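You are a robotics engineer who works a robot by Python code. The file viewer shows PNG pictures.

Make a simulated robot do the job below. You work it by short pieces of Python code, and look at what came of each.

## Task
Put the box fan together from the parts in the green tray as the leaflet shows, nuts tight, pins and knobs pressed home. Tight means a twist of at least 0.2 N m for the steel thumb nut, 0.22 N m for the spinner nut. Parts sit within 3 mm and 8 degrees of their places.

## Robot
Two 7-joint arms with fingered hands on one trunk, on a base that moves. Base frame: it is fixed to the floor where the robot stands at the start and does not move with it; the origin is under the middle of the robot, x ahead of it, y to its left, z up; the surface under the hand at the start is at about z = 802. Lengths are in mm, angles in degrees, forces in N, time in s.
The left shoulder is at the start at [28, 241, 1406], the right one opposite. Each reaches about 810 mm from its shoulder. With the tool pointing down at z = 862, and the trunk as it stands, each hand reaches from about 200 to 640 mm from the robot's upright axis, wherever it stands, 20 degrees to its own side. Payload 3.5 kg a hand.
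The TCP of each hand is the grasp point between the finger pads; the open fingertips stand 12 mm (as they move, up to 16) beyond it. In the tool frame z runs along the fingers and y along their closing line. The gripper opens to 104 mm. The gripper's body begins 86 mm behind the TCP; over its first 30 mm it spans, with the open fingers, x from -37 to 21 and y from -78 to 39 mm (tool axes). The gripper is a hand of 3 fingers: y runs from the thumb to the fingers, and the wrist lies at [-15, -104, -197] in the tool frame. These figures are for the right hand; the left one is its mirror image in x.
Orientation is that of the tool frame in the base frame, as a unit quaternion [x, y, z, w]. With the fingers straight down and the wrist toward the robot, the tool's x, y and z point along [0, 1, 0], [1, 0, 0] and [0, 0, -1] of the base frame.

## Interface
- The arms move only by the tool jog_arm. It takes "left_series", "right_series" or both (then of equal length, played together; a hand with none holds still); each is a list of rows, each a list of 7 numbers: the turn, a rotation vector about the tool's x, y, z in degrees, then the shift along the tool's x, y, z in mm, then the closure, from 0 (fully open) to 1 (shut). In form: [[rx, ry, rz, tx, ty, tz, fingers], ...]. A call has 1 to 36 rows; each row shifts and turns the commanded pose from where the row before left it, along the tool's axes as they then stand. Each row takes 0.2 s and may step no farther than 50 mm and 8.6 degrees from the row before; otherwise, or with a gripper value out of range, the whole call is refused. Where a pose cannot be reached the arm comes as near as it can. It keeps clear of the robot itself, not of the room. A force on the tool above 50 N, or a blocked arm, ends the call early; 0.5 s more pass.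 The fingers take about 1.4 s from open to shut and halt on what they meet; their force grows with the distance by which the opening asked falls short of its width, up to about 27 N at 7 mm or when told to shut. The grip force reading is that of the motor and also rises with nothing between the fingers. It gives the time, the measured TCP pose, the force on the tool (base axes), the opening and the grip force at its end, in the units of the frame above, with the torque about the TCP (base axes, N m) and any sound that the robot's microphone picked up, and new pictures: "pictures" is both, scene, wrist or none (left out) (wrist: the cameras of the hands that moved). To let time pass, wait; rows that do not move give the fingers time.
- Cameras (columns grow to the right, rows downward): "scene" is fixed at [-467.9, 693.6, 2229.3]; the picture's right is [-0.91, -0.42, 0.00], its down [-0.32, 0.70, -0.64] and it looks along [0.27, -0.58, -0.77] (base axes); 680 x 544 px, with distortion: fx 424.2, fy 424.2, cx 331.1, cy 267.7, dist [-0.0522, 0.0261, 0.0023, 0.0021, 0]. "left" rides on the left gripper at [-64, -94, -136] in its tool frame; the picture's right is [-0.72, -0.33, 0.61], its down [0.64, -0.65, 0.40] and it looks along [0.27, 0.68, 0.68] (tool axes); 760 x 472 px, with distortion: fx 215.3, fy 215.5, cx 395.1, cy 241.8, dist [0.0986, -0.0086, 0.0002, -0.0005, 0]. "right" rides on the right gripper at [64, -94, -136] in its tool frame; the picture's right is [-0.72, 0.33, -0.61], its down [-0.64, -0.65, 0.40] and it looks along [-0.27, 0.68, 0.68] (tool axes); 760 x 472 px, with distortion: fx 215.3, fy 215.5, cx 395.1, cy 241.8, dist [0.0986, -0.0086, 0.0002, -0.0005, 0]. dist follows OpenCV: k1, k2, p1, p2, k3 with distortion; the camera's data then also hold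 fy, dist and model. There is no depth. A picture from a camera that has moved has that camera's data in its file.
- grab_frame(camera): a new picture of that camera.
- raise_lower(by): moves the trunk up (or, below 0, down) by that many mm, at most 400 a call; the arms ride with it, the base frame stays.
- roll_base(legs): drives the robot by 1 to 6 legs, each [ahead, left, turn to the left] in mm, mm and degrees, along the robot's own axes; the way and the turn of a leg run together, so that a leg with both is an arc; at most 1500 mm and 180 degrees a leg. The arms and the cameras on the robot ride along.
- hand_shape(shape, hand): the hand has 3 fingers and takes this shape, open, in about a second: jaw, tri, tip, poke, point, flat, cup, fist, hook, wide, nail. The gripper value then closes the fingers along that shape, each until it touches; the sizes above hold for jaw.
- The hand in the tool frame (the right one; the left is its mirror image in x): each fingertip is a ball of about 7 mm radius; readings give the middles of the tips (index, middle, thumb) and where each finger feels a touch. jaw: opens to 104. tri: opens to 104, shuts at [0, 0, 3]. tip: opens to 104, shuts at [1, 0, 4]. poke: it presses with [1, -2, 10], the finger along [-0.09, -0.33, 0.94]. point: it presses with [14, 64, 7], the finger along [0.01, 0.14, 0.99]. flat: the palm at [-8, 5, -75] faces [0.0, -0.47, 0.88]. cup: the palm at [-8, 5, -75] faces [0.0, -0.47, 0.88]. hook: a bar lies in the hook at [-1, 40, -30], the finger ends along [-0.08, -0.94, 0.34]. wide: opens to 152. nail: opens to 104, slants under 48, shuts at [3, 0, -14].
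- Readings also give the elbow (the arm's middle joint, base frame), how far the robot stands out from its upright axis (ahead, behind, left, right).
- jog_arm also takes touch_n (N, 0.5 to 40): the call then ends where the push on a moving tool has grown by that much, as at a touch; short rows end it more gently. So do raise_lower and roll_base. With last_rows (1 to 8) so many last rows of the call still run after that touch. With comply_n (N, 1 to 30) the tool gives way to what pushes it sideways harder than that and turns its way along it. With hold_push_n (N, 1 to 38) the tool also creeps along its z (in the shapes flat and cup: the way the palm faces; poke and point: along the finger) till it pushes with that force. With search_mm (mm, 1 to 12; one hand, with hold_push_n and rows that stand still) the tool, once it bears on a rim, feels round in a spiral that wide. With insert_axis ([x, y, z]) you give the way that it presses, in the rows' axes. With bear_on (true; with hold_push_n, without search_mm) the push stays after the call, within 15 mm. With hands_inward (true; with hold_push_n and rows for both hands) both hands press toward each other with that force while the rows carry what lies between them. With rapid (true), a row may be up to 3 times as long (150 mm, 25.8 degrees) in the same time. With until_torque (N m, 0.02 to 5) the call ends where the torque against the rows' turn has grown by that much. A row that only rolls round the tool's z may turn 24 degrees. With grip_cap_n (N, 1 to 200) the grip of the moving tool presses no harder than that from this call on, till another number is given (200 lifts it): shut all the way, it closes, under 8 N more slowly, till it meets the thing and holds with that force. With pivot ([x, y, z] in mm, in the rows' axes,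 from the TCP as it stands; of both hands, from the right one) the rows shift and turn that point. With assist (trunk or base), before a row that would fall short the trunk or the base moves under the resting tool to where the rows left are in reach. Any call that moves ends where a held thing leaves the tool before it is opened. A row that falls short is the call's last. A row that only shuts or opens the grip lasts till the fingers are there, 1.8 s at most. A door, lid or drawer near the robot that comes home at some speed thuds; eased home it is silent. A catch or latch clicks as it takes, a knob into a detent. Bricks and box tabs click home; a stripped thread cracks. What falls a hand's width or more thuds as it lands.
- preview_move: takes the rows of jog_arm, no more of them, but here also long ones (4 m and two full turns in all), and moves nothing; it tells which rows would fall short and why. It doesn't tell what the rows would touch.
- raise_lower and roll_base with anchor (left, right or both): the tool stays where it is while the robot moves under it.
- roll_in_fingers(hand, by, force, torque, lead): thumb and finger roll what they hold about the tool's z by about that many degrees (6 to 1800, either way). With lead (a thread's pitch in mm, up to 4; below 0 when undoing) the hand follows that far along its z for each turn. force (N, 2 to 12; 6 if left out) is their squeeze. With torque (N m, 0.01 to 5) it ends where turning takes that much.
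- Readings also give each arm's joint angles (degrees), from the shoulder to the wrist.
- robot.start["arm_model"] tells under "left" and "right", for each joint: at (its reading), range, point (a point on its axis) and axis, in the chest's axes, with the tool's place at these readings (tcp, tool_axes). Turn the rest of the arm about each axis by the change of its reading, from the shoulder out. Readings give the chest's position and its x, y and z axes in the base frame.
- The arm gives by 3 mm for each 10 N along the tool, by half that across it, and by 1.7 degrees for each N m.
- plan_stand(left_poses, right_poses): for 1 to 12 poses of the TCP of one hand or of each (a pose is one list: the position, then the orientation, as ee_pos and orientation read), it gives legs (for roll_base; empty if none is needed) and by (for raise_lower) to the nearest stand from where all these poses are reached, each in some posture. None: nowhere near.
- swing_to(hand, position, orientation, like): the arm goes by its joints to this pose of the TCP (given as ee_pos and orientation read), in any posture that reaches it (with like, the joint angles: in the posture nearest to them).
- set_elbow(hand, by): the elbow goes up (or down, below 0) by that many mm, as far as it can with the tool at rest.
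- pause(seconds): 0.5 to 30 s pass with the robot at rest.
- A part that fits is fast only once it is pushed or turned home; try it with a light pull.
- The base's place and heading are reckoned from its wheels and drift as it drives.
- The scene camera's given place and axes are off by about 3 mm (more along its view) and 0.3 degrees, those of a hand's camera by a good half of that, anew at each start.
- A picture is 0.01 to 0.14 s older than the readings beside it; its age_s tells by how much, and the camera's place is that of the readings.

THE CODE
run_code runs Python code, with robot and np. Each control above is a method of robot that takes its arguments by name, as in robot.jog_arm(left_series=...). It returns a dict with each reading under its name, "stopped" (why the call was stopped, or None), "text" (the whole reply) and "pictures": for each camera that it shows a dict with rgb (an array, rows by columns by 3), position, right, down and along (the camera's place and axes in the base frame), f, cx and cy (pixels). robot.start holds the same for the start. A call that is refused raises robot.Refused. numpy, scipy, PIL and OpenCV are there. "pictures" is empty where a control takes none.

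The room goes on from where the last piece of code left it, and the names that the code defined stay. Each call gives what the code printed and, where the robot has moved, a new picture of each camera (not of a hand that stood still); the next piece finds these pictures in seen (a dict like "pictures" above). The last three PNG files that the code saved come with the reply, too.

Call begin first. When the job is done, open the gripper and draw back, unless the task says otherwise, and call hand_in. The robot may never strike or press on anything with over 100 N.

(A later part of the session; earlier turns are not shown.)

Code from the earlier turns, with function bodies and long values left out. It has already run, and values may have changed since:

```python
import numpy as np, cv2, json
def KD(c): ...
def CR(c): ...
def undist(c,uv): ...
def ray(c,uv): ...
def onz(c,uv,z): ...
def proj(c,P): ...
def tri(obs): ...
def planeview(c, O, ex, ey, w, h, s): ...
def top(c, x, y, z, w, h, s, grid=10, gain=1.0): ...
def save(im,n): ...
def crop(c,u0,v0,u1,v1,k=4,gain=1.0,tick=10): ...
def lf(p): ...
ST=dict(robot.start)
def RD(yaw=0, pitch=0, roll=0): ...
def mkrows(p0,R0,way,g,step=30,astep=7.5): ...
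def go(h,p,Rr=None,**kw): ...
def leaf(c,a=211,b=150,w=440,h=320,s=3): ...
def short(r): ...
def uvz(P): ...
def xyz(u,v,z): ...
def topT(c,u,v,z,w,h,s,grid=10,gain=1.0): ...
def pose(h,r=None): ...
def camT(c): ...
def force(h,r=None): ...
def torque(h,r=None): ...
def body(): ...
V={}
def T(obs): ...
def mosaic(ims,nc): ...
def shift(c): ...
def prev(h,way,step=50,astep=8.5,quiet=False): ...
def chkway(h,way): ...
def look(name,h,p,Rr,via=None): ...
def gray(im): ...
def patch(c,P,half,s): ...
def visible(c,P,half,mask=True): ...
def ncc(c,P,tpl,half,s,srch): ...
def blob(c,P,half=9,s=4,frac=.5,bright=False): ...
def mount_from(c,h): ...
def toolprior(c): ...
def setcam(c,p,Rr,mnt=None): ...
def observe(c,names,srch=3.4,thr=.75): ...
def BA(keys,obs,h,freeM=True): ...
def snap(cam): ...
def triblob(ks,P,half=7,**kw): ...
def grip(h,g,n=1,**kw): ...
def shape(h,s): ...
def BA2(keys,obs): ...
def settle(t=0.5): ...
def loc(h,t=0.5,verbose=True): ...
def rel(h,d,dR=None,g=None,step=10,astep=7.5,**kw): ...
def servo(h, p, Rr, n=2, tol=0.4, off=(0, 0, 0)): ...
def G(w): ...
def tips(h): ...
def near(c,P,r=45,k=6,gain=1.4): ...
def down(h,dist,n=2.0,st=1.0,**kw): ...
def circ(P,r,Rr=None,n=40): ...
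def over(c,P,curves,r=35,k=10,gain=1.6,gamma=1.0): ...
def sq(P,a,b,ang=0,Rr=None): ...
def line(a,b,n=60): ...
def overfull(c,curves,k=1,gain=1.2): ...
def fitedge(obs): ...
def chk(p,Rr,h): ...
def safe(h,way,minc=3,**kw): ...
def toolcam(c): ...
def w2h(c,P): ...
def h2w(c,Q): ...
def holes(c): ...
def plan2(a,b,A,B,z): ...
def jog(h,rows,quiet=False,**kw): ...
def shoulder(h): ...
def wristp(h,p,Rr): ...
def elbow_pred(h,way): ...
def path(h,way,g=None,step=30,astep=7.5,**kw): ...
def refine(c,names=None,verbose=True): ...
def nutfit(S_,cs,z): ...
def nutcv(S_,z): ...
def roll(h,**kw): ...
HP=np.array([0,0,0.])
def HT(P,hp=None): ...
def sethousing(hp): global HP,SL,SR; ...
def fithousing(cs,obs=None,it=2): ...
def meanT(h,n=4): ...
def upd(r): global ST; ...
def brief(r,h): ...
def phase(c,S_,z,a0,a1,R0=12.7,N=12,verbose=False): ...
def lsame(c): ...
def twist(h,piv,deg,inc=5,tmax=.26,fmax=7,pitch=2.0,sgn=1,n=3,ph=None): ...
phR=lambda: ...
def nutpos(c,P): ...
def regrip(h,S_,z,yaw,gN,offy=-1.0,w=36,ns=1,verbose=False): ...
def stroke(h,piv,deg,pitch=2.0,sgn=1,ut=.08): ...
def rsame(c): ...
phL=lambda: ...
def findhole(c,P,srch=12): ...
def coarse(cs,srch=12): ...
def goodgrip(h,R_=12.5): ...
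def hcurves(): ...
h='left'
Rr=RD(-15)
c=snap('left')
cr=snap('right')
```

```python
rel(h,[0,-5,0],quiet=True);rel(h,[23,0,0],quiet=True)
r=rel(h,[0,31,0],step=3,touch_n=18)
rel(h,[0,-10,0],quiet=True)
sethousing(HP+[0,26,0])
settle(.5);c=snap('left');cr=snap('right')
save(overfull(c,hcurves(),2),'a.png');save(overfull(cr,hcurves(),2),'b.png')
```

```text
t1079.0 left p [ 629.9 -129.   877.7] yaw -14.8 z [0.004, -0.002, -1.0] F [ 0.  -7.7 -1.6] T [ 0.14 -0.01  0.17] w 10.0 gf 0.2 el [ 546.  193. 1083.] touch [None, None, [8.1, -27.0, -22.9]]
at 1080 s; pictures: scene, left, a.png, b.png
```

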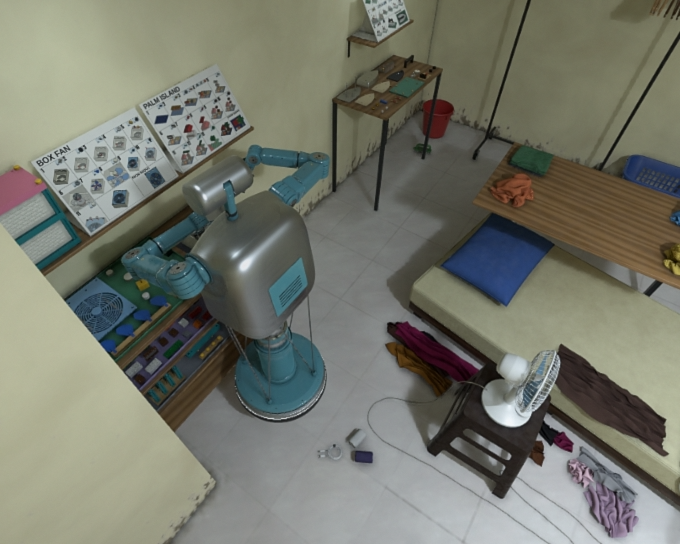

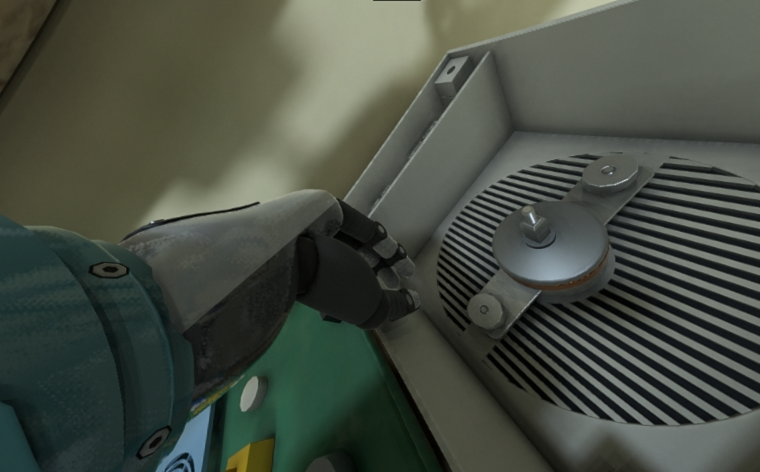

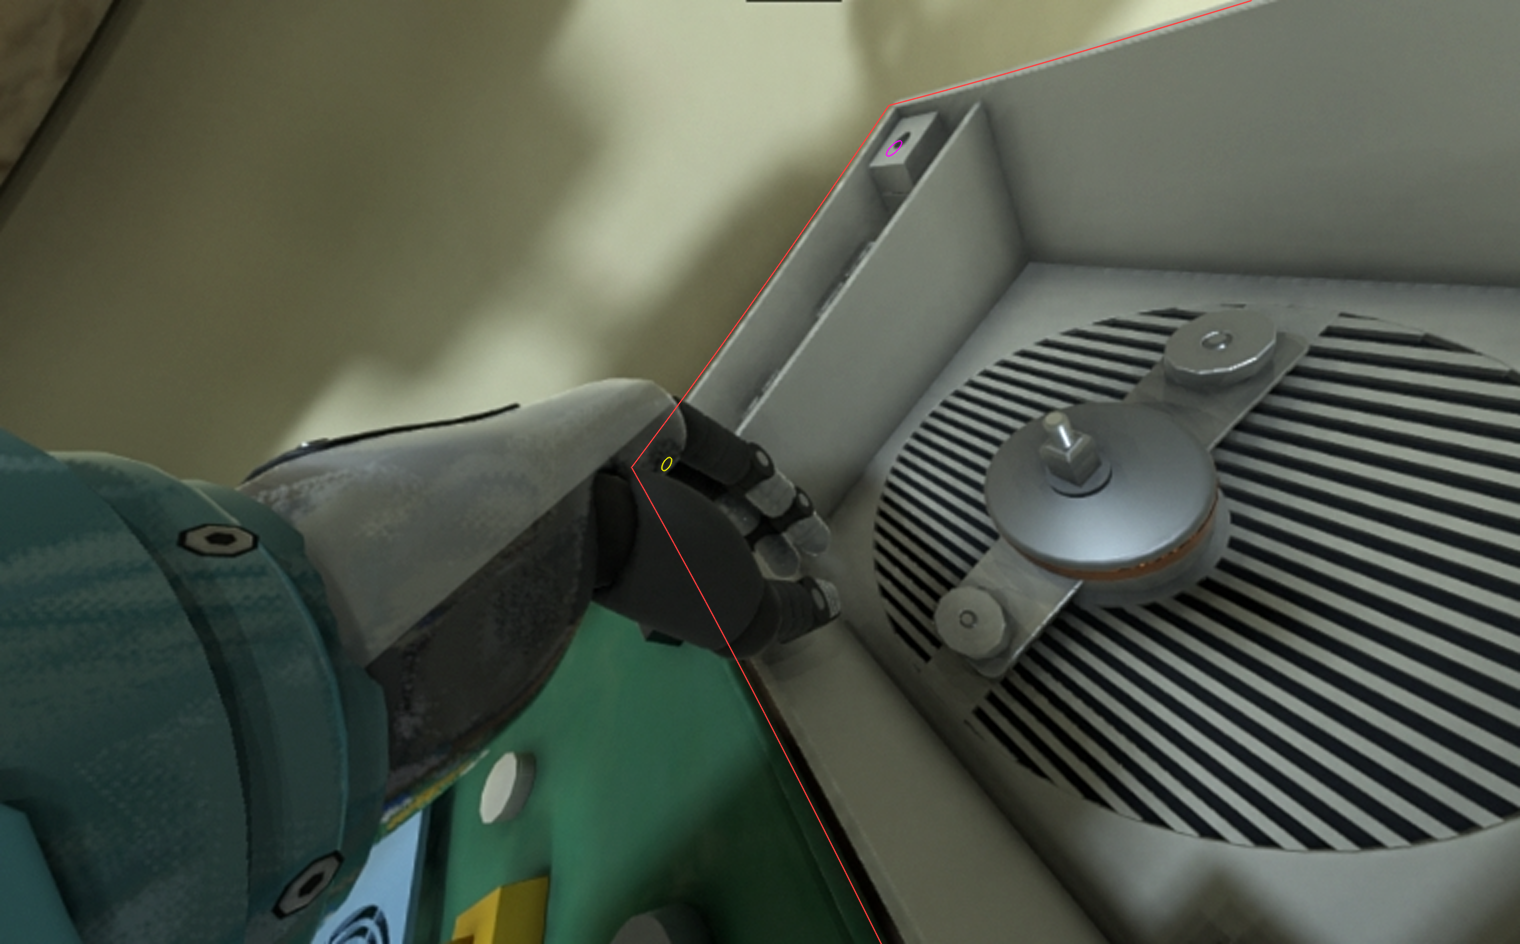

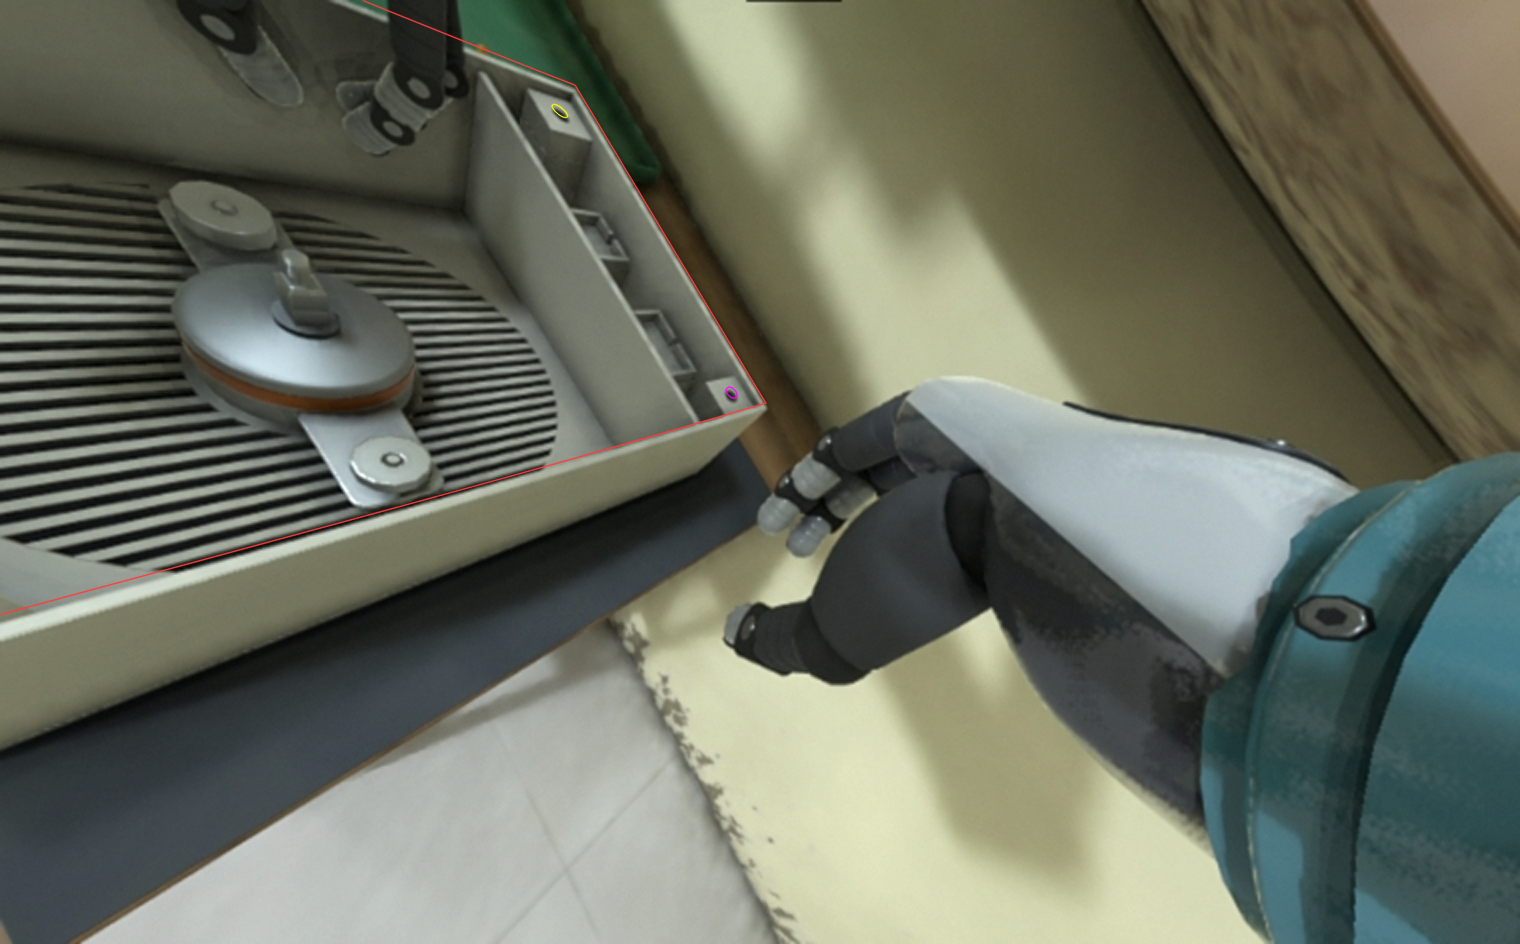

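```python
fithousing([c,cr],[{'BR':np.array([450.7,69.5])},{'BL':np.array([279.3,56.3]),'BR':np.array([365.5,197])}],it=3)
print(HT([745,-221,895]),HT([633,-221,883]))
```

```text
housing [-46.21  -3.67   0.08] n [8, 6] cost 16.5
[ 698.79 -224.51  895.  ] [ 586.79 -224.67  883.  ]
at 1080 s; pictures: none, as the robot has not moved
```

```python
safe(h,[((645,-150,880),RD(-15)),((655,-222,880),RD(-15))],step=15)
r=rel(h,[30,0,0],step=3,touch_n=2.5)
print(ST['left_touch'] if 'left_touch' in ST else None)
```

```text
t1082.0 left p [ 656.2 -221.   881.4] yaw -15.0 z [-0.001, 0.004, -1.0] F [ 0.9  0.2 -0.1] T [ 0.01 -0.04  0.03] w 10.1 gf 0.0 el [ 540.   99. 1087.]  
t1083.0 left p [ 656.7 -221.4  880.9] yaw -15.0 z [-0.001, 0.001, -1.0] F [-1.3 -0.5  1. ] T [ 0.02 -0.07  0.  ] w 10.0 gf 0.0 el [ 540.   99. 1087.] touch [None, [9.8, 40.6, -15.2], None] STOP:stopped in row 3 (left hand): the force on the tool changed by as much as was asked; the commanded pose now li
[None, [9.8, 40.6, -15.2], None]
at 1083 s; pictures: scene, left
```

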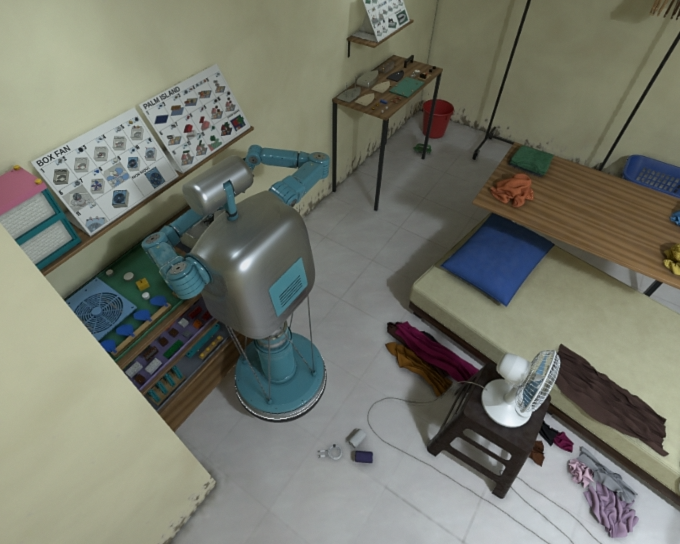

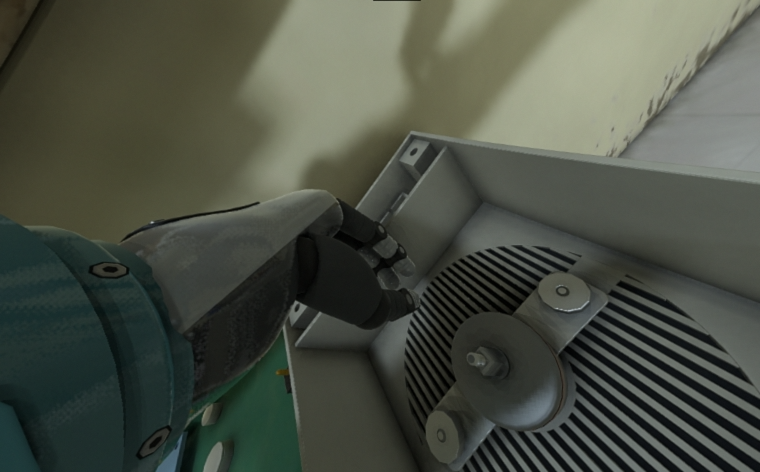

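```python
r=rel(h,[19,0,0],step=3,touch_n=18)
rel(h,[-12,0,0],quiet=True)
rel(h,[0,0,50],step=20)
sethousing(HP+[16,0,0])
settle(.5);c=snap('left');cr=snap('right')
save(overfull(c,hcurves(),2),'a.png');save(overfull(cr,hcurves(),2),'b.png')
```

```text
t1084.9 left p [ 673.  -222.5  881.8] yaw -15.2 z [0.002, 0.004, -1.0] F [-9.4  0.6  3.7] T [-0.04 -0.24  0.01] w 10.3 gf 0.0 el [ 536.   97. 1088.] touch [None, [10.0, 39.7, -13.3], None] 
t1086.9 left p [ 665.9 -222.4  929.7] yaw -15.0 z [-0.003, 0.003, -1.0] F [ 0.1  0.8 -0.5] T [ 0.01 -0.03 -0.03] w 10.7 gf 0.0 el [ 540.   99. 1111.]
at 1087 s; pictures: scene, left, a.png, b.png
```

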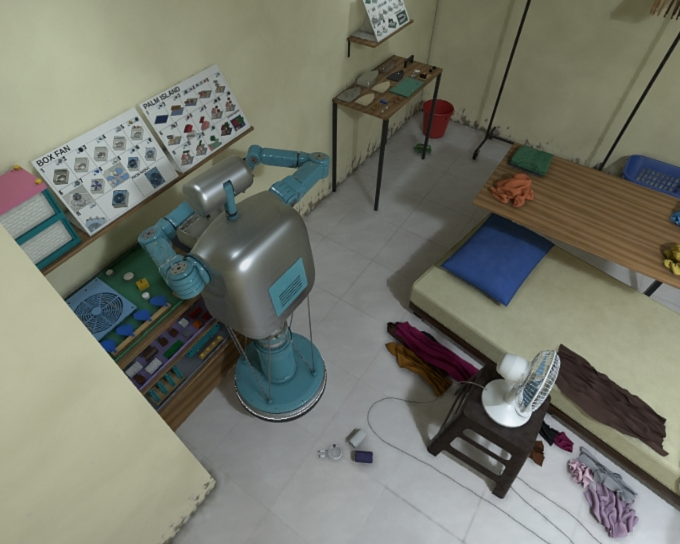

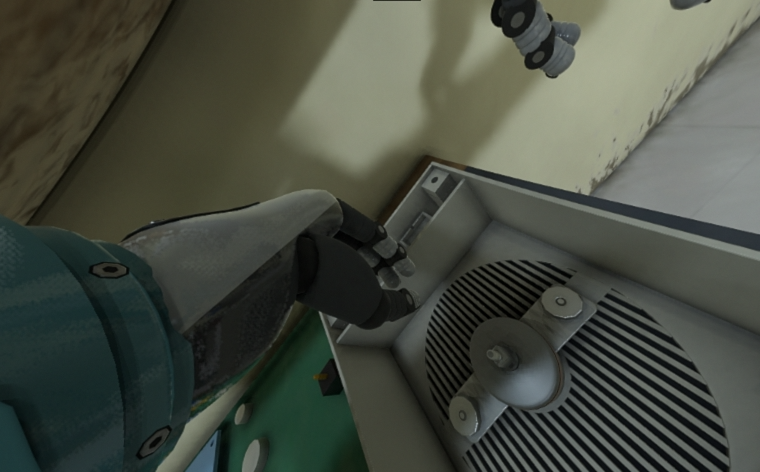

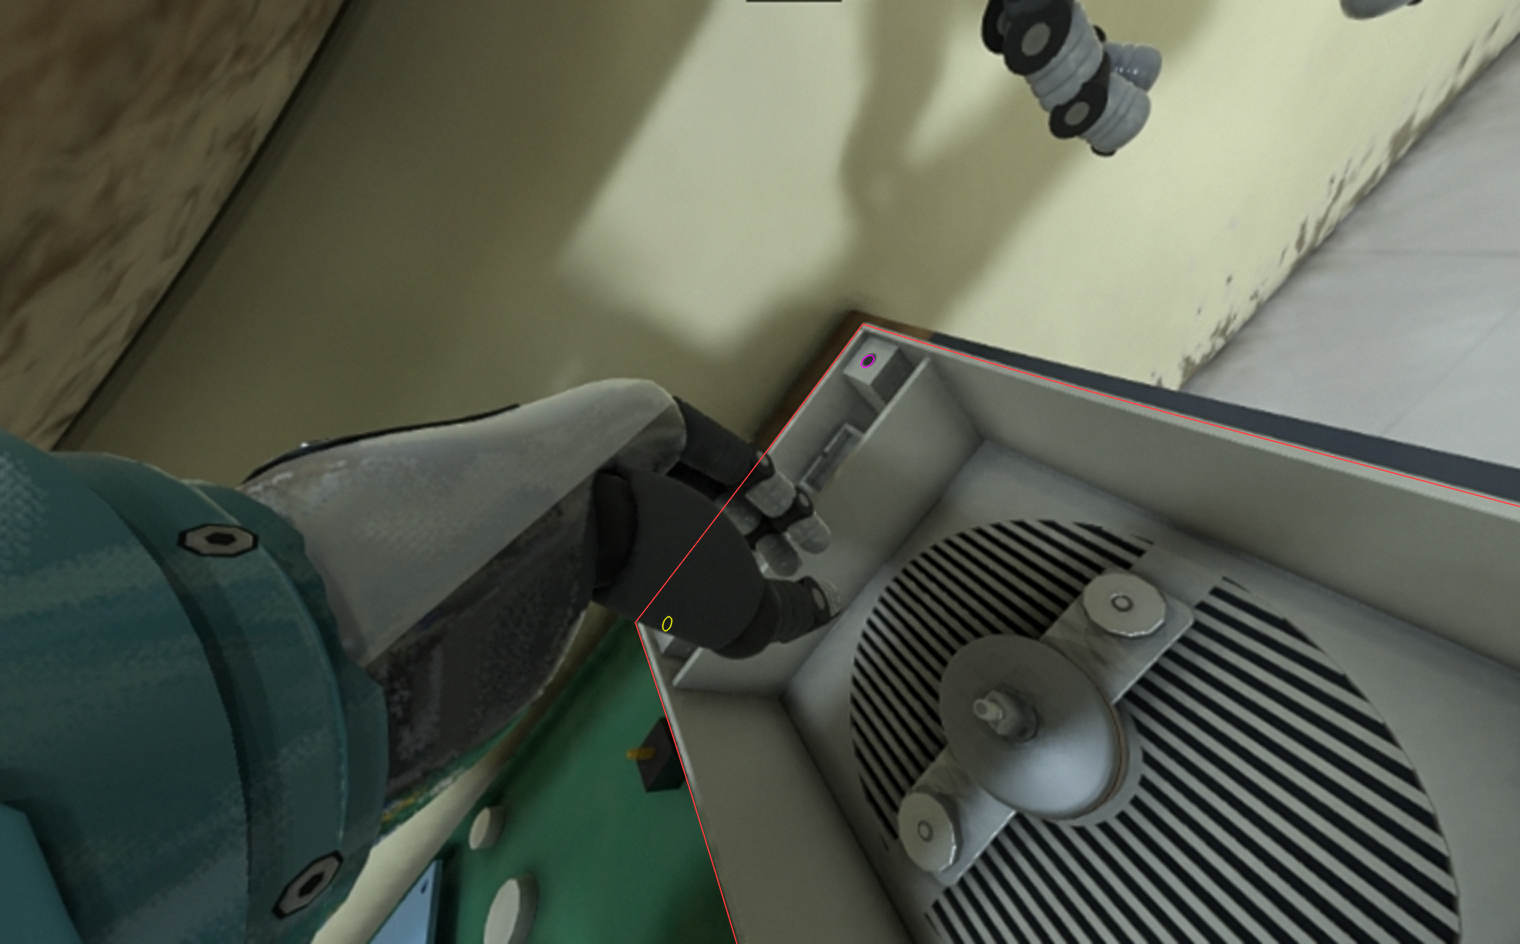

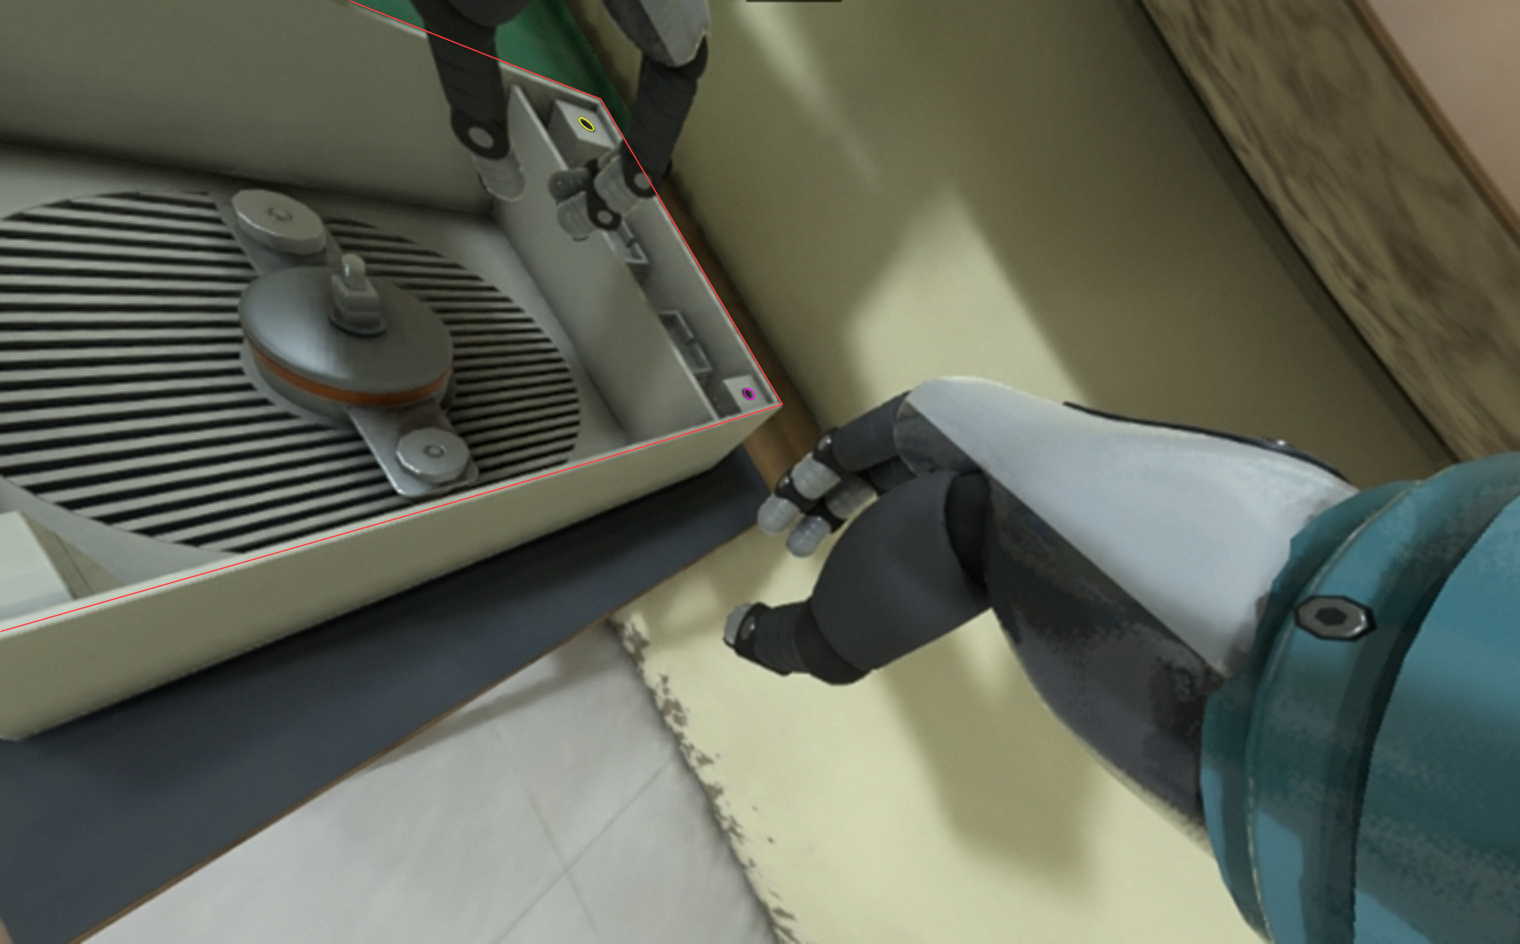

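```python
fithousing([c,cr],None,it=2)
c1=look('pk1','left',(750,-110,930),RD(-10));c1=V['pk1']=refine(c1)
c2=look('pk2','left',(750,-180,930),RD(-15));c2=V['pk2']=refine(c2)
PL=HT([772,-180.7,872]);PR=HT([772,-260,872])
save(mosaic([near(c1,PL,45,7,1.6),near(c1,PR,45,7,1.6),near(c2,PL,45,7,1.6),near(c2,PR,45,7,1.6)],2),'a.png')
```

```text
housing [-30.77  -3.34  -0.21] n [5, 8] cost 13.4
t1088.9 left p [ 748.6 -109.7  929.9] yaw -10.3 z [-0.001, 0.001, -1.0] F [-1.1 -0.1 -0.1] T [-0.01 -0.01  0.02] w 10.7 gf 0.1 el [ 561.  190. 1128.]  
  refine n=6 med 0.23 corr [ 0.56  0.47 -0.04  0.01 -0.03 -0.2 ] tool [ 749.03 -108.82  930.39]
t1090.5 left p [ 749.5 -179.3  931.9] yaw -14.4 z [-0.003, -0.003, -1.0] F [0.9 0.7 0.2] T [-0.01  0.01  0.02] w 10.7 gf 0.0 el [ 554.  125. 1131.]  
  refine n=5 med 0.29 corr [ 0.66  0.6   0.   -0.04  0.06 -0.2 ] tool [ 750.25 -178.18  931.42]
at 1091 s; pictures: scene, left, a.png
```

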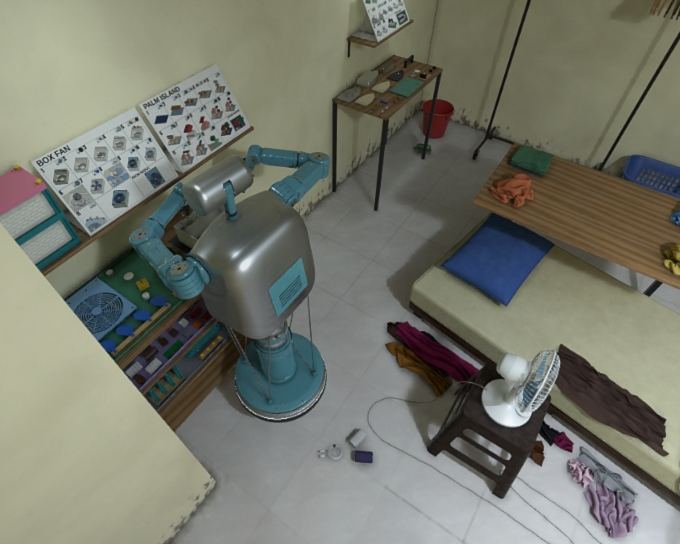

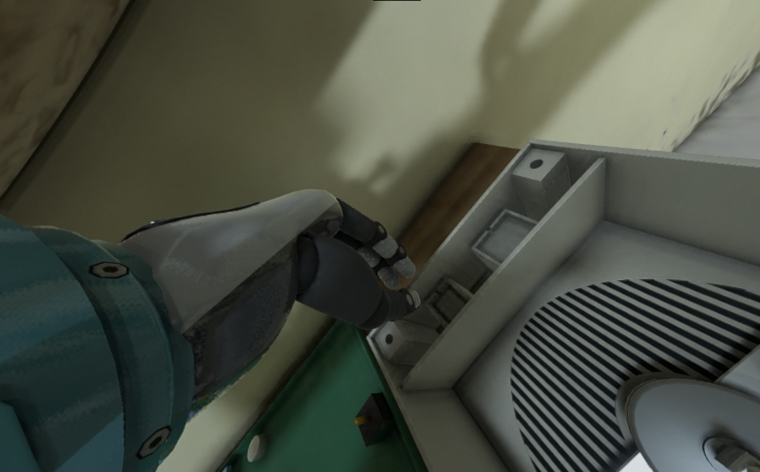

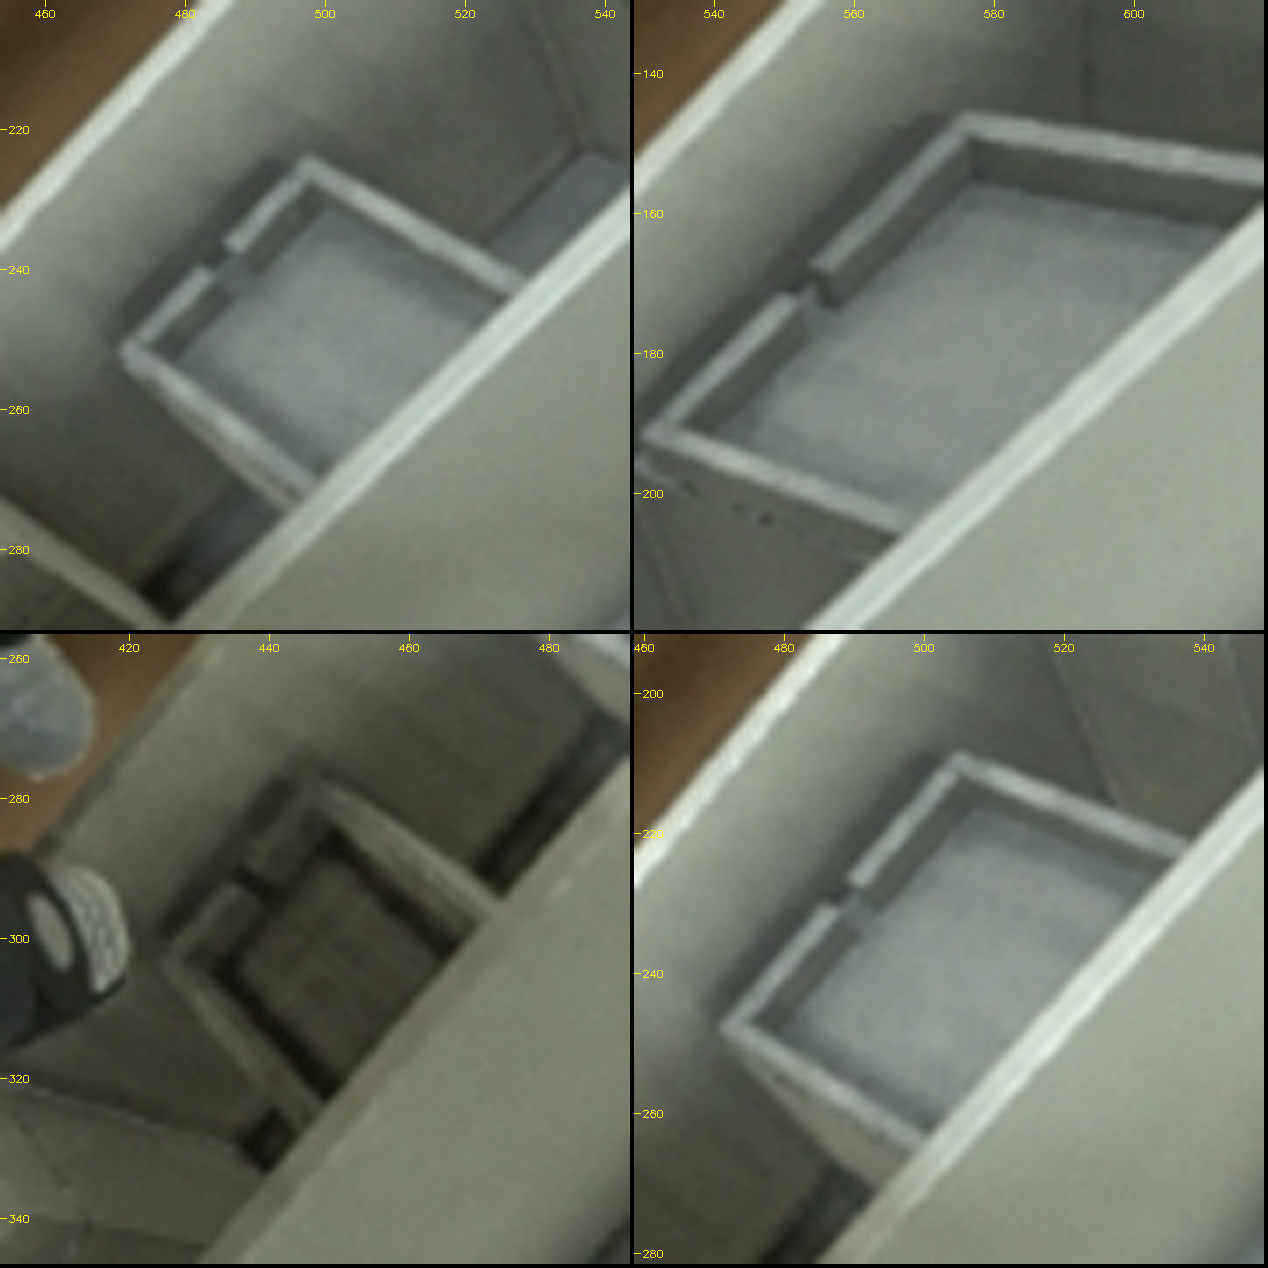

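```python
def px(c,P,r,k,xy):
    u,v=proj(c,P);u=int(u)-r;v=int(v)-r
    return np.array([u+xy[0]/k-.5,v+xy[1]/k-.5])
# outer corners of right pocket
for nm,a,b in [('R backright outer',(962-634,113),(958-634,752-634)),('R backleft outer',(640-634,437),(719-634,1028-634)),('R floor backright',(972-634,183),(978-634,808-634))]:
    print(nm,tri([(c1,px(c1,PR,45,7,a)),(c2,px(c2,PR,45,7,b))]))
for nm,a,b in [('L backright outer',(306,155),(305,765-634)),('L backleft outer',(120,352),(158,958-634))]:
    print(nm,tri([(c1,px(c1,PL,45,7,a)),(c2,px(c2,PL,45,7,b))]))
save(mosaic([top(c1,740,-225,872,150,70,8,10,1.6),top(c2,740,-225,872,150,70,8,10,1.6)],1),'a.png')
```

```text
R backright outer (array([ 760.62, -288.75,  869.97]), [0.1, 0.1])
R backleft outer (array([ 760.07, -239.75,  870.56]), [0.2, 0.1])
R floor backright (array([ 756.91, -285.19,  862.98]), [0.2, 0.2])
L backright outer (array([ 762.4 , -202.39,  868.76]), [0.9, 0.8])
L backleft outer (array([ 761.87, -166.33,  867.63]), [0.5, 0.4])
at 1091 s; pictures: a.png
```

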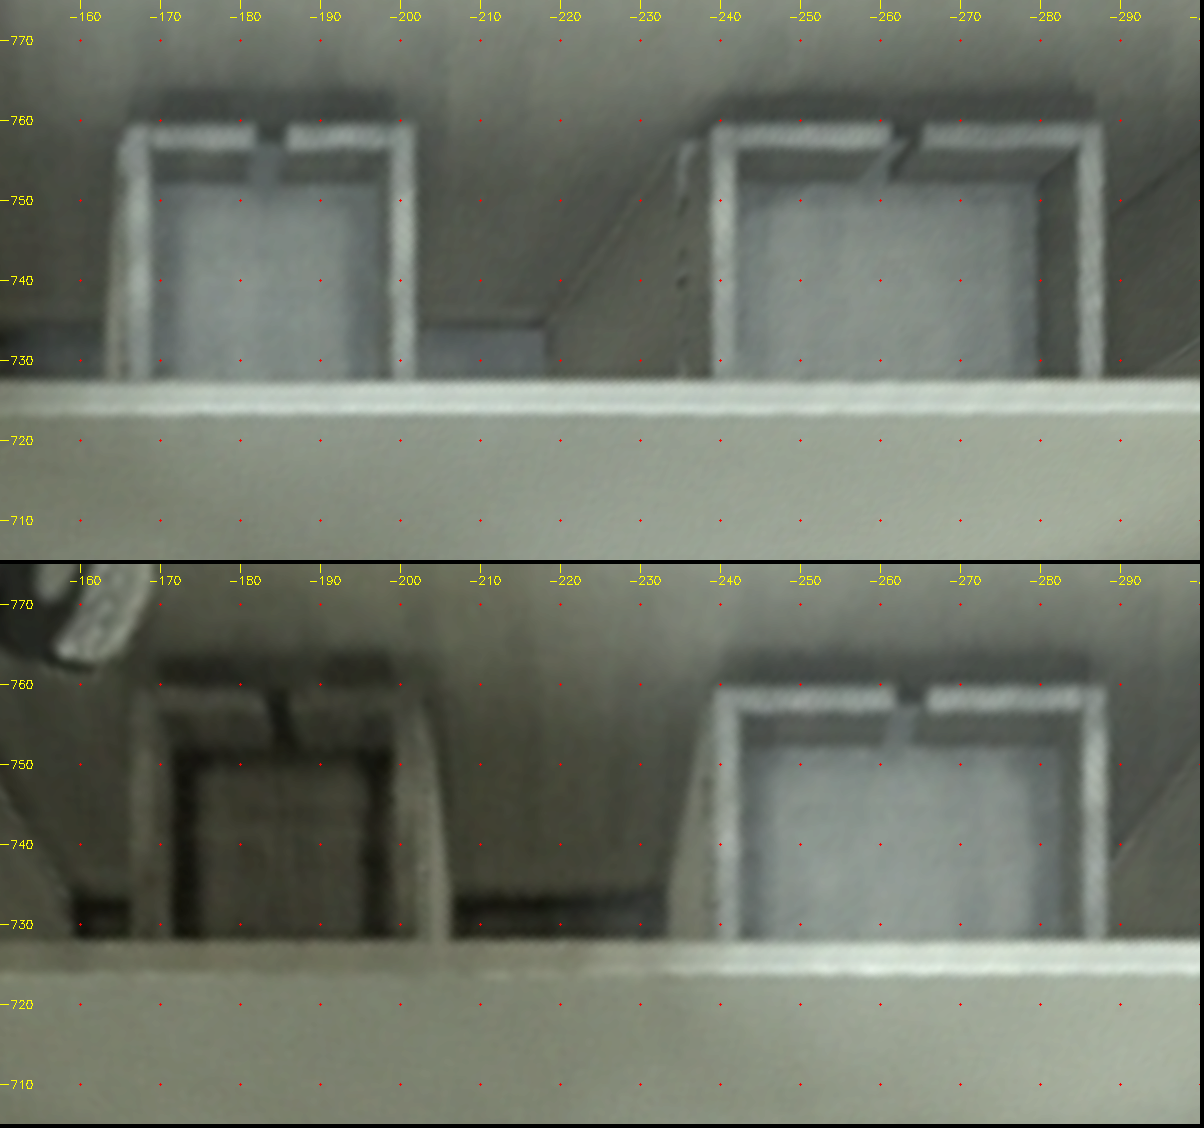

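```python
safe(h,[((730,-40,935),RD(-10))])
a=look('sw1','left',(770,40,868),RD(-10),via=[((740,40,900),RD(-10))])
b=look('sw2','left',(800,20,866),RD(-45))
c3=look('sw3','left',(820,-10,866),RD(-75))
SW=np.array([747,-26,825.]);TM=np.array([690,163,825.])
ims=[near(V[k],SW,45,6,1.8) for k in ['sw1','sw2','sw3'] if k in V]
save(mosaic(ims,3),'a.png')
```

```text
t1092.5 left p [732.3 -40.7 934.1] yaw -10.5 z [0.003, 0.003, -1.0] F [-0.1 -0.6 -0.3] T [ 0.02  0.   -0.02] w 10.7 gf 0.1 el [ 546.  260. 1124.]  
t1094.0 left p [768.9  40.7 867.6] yaw -10.1 z [-0.007, 0.001, -1.0] F [ 0.  -0.6 -0.3] T [-0.    0.01  0.02] w 10.7 gf 0.0 el [ 526.  307. 1101.]  
t1096.0 left p [800.2  20.6 865.2] yaw -44.8 z [0.005, -0.002, -1.0] F [0.2 0.2 0.2] T [-0.01 -0.    0.01] w 10.7 gf 0.0 el [ 535.  289. 1109.]  
t1098.0 left p [822.4 -10.9 866.3] yaw -74.9 z [0.001, -0.006, -1.0] F [0.1 0.7 0.3] T [0.02 0.04 0.03] w 10.7 gf 0.0 el [ 548.  199. 1104.]
at 1099 s; pictures: scene, left, a.png
```

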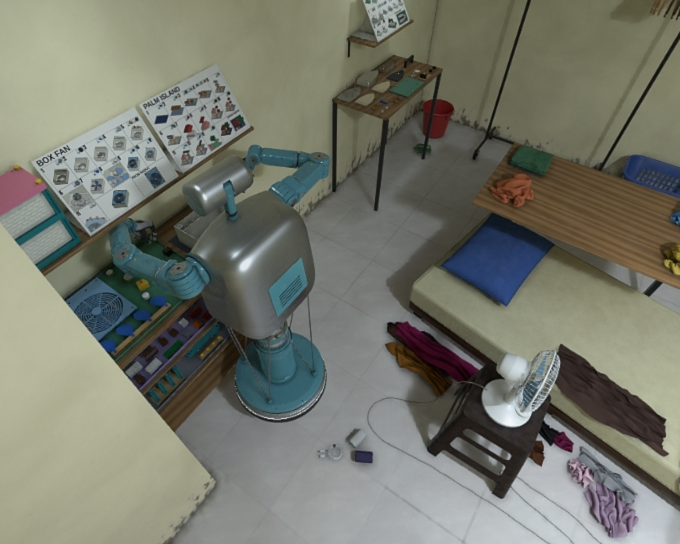

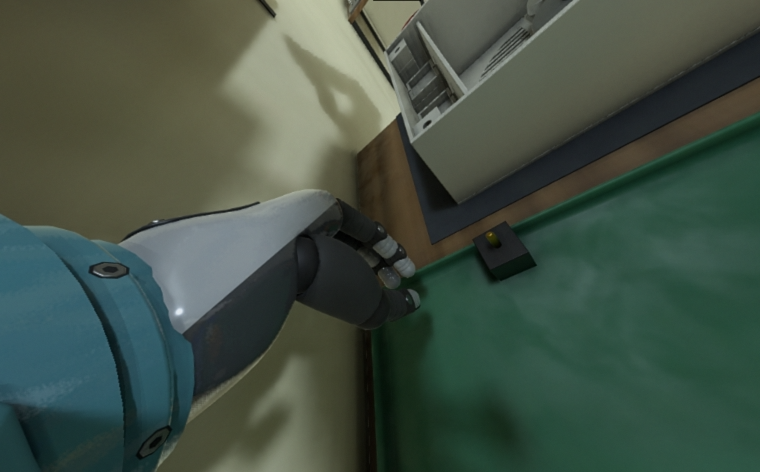

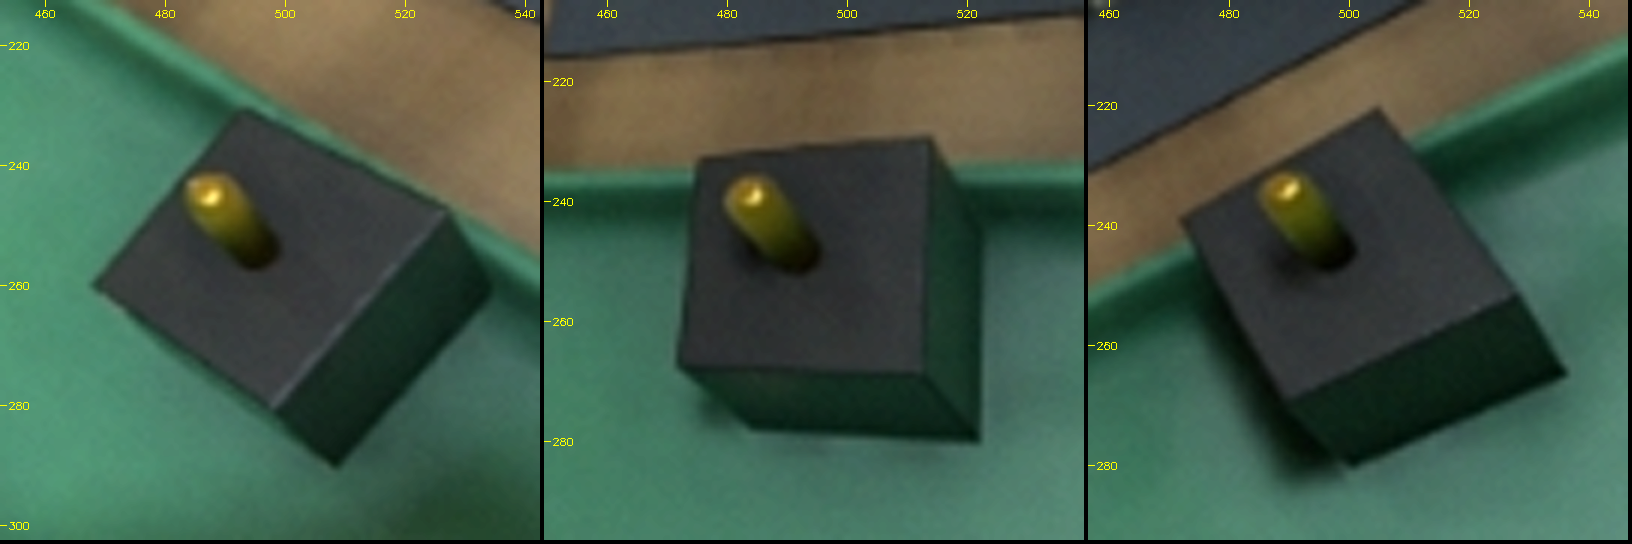

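```python
look('sw4','left',(832,-50,866),RD(-98))
ims=[near(V['sw4'],SW,45,8,2.2)]
look('tm1','left',(815,120,868),RD(-85),via=[((820,20,868),RD(-85))])
look('tm2','left',(760,215,868),RD(-45),via=[((790,170,872),RD(-60))])
ims+=[near(V[k],TM,45,8,1.3) for k in ['tm1','tm2'] if k in V]
save(mosaic(ims,2),'a.png')
```

```text
left hand would fall short: row 2, 3 (row 2: the arm is stretched; short by 13.0 mm and 7.0 degrees; the last pose is in reach with the trunk moved by -100.0 mm; with assist the robot looks for a place from which the rows are in reach)
sw4 skipped reach
Traceback (most recent call last):
  File "code115", line 2, in <module>
    ims=[near(V['sw4'],SW,45,8,2.2)]
              ~^^^^^^^
KeyError: 'sw4'
at 1099 s; pictures: scene
```

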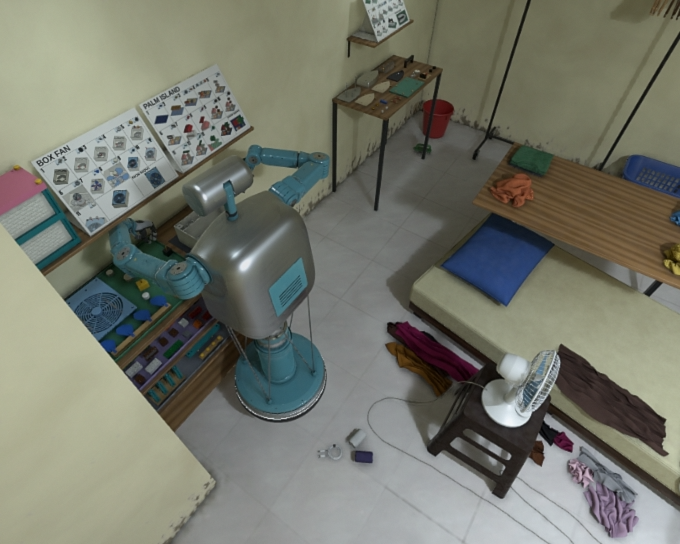

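```python
look('tm1','left',(815,120,868),RD(-85),via=[((820,20,868),RD(-78))])
look('tm2','left',(760,215,868),RD(-45),via=[((790,170,872),RD(-60))])
ims=[near(V['sw3'],SW,45,8,3.0)]+[near(V[k],TM,45,8,1.3) for k in ['tm1','tm2'] if k in V]
save(mosaic(ims,2),'a.png')
```

```text
t1100.2 left p [814.  119.9 868.9] yaw -85.0 z [-0.004, -0.001, -1.0] F [-0.6  0.5 -0.3] T [-0.04  0.   -0.03] w 10.7 gf 0.1 el [ 545.  254. 1106.]  
t1104.6 left p [759.6 216.2 869.1] yaw -45.2 z [0.005, 0.003, -1.0] F [-0.1 -0.8  0.1] T [-0.02  0.01  0.01] w 10.7 gf 0.1 el [ 437.  403. 1078.]
at 1105 s; pictures: scene, left, a.png
```

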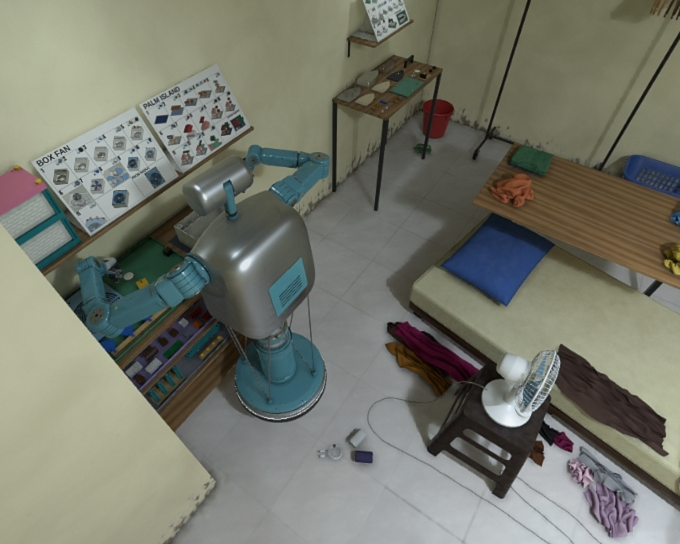

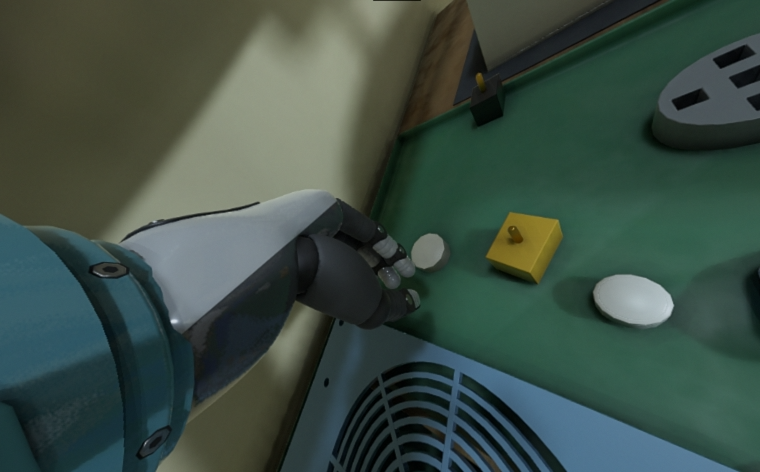

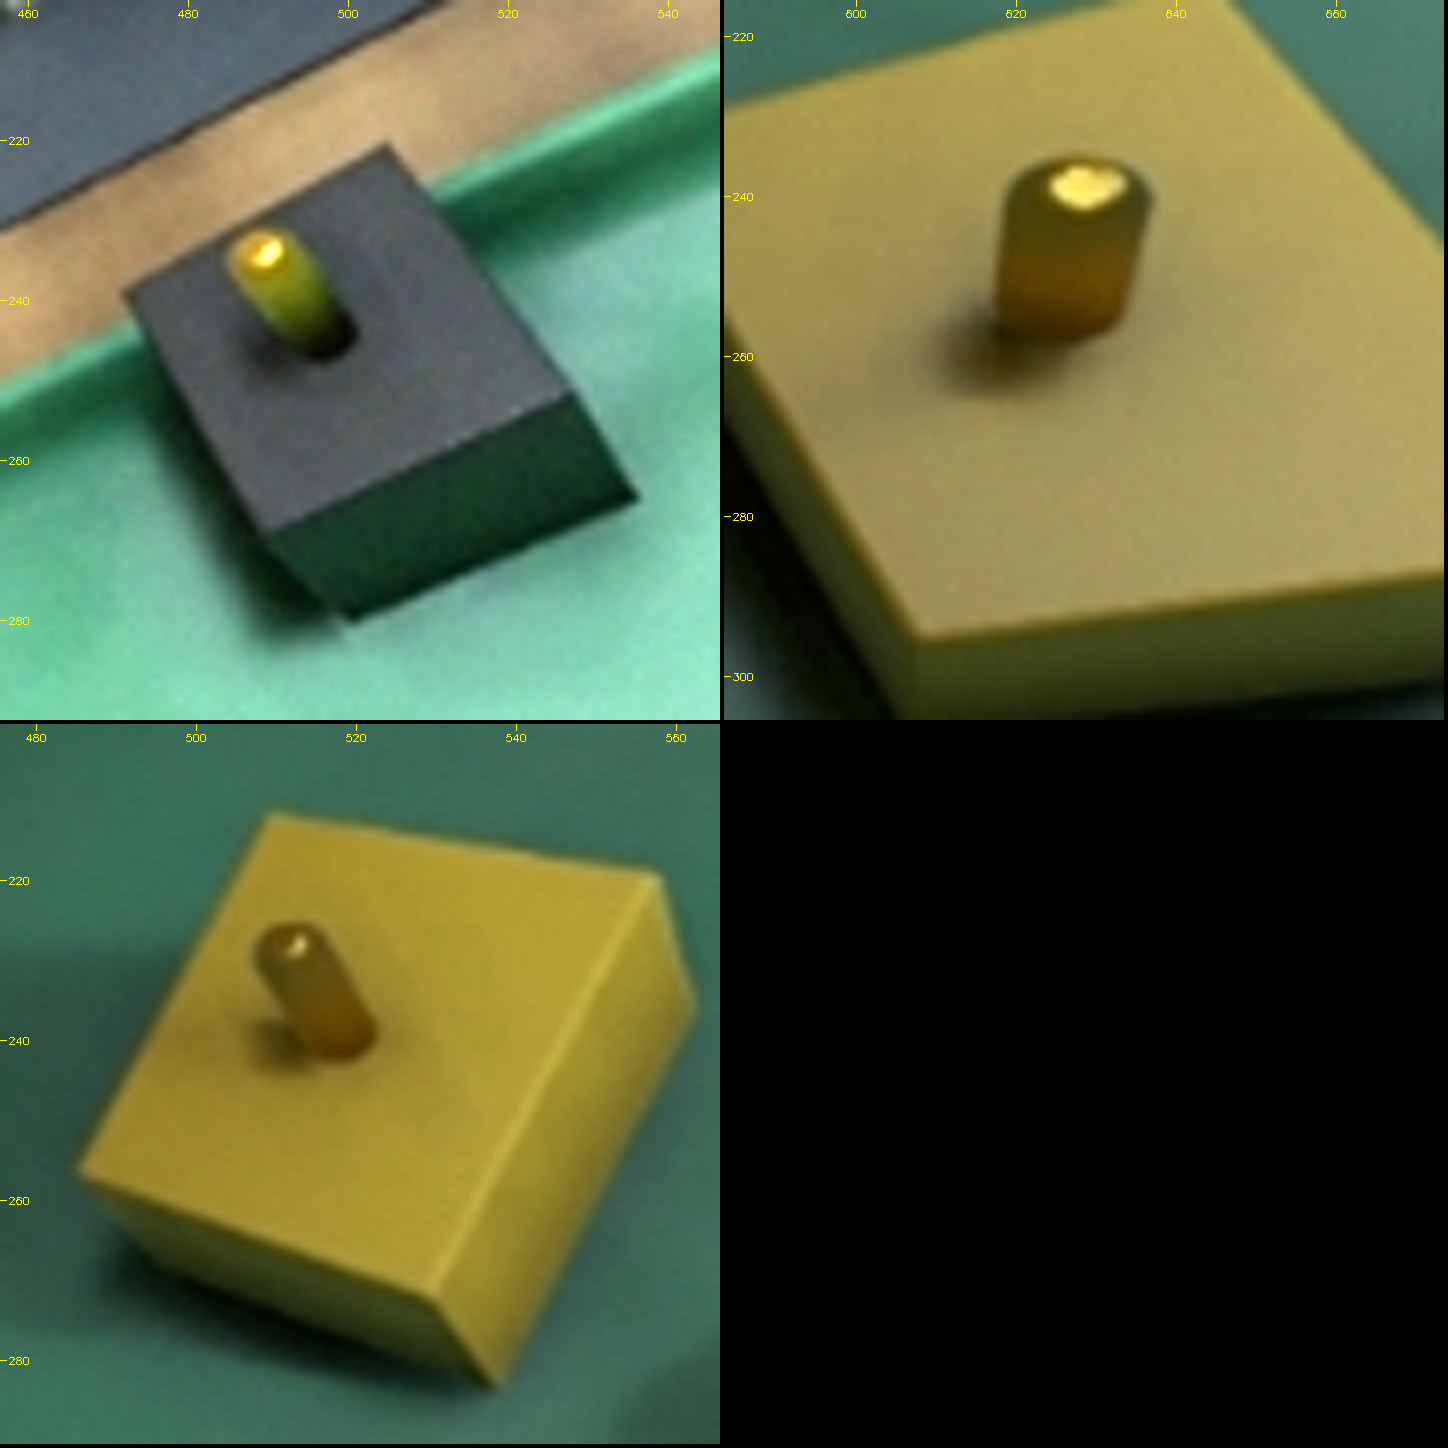

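```python
save(near(V['tm1'],TM,110,4,1.5),'a.png')
print(list(V.keys()))
```

```text
['h1', 'h2', 'h3', 'h4', 'l1', 'h5', 'h6', 'h7', 'h8', 'h9', 't1', 't2', 't3', 'l2', 'l3', 'l4', 'l5', 'l6', 'l7', 'l8', 'l9', 'g1', 'g2', 'g3', 'g4', 'g5', 'g6', 'm1', 'x1', 'x2', 'n1', 'n2', 'n3', 'pk1', 'pk2', 'sw1', 'sw2', 'sw3', 'tm1', 'tm2']
at 1105 s; pictures: a.png
```

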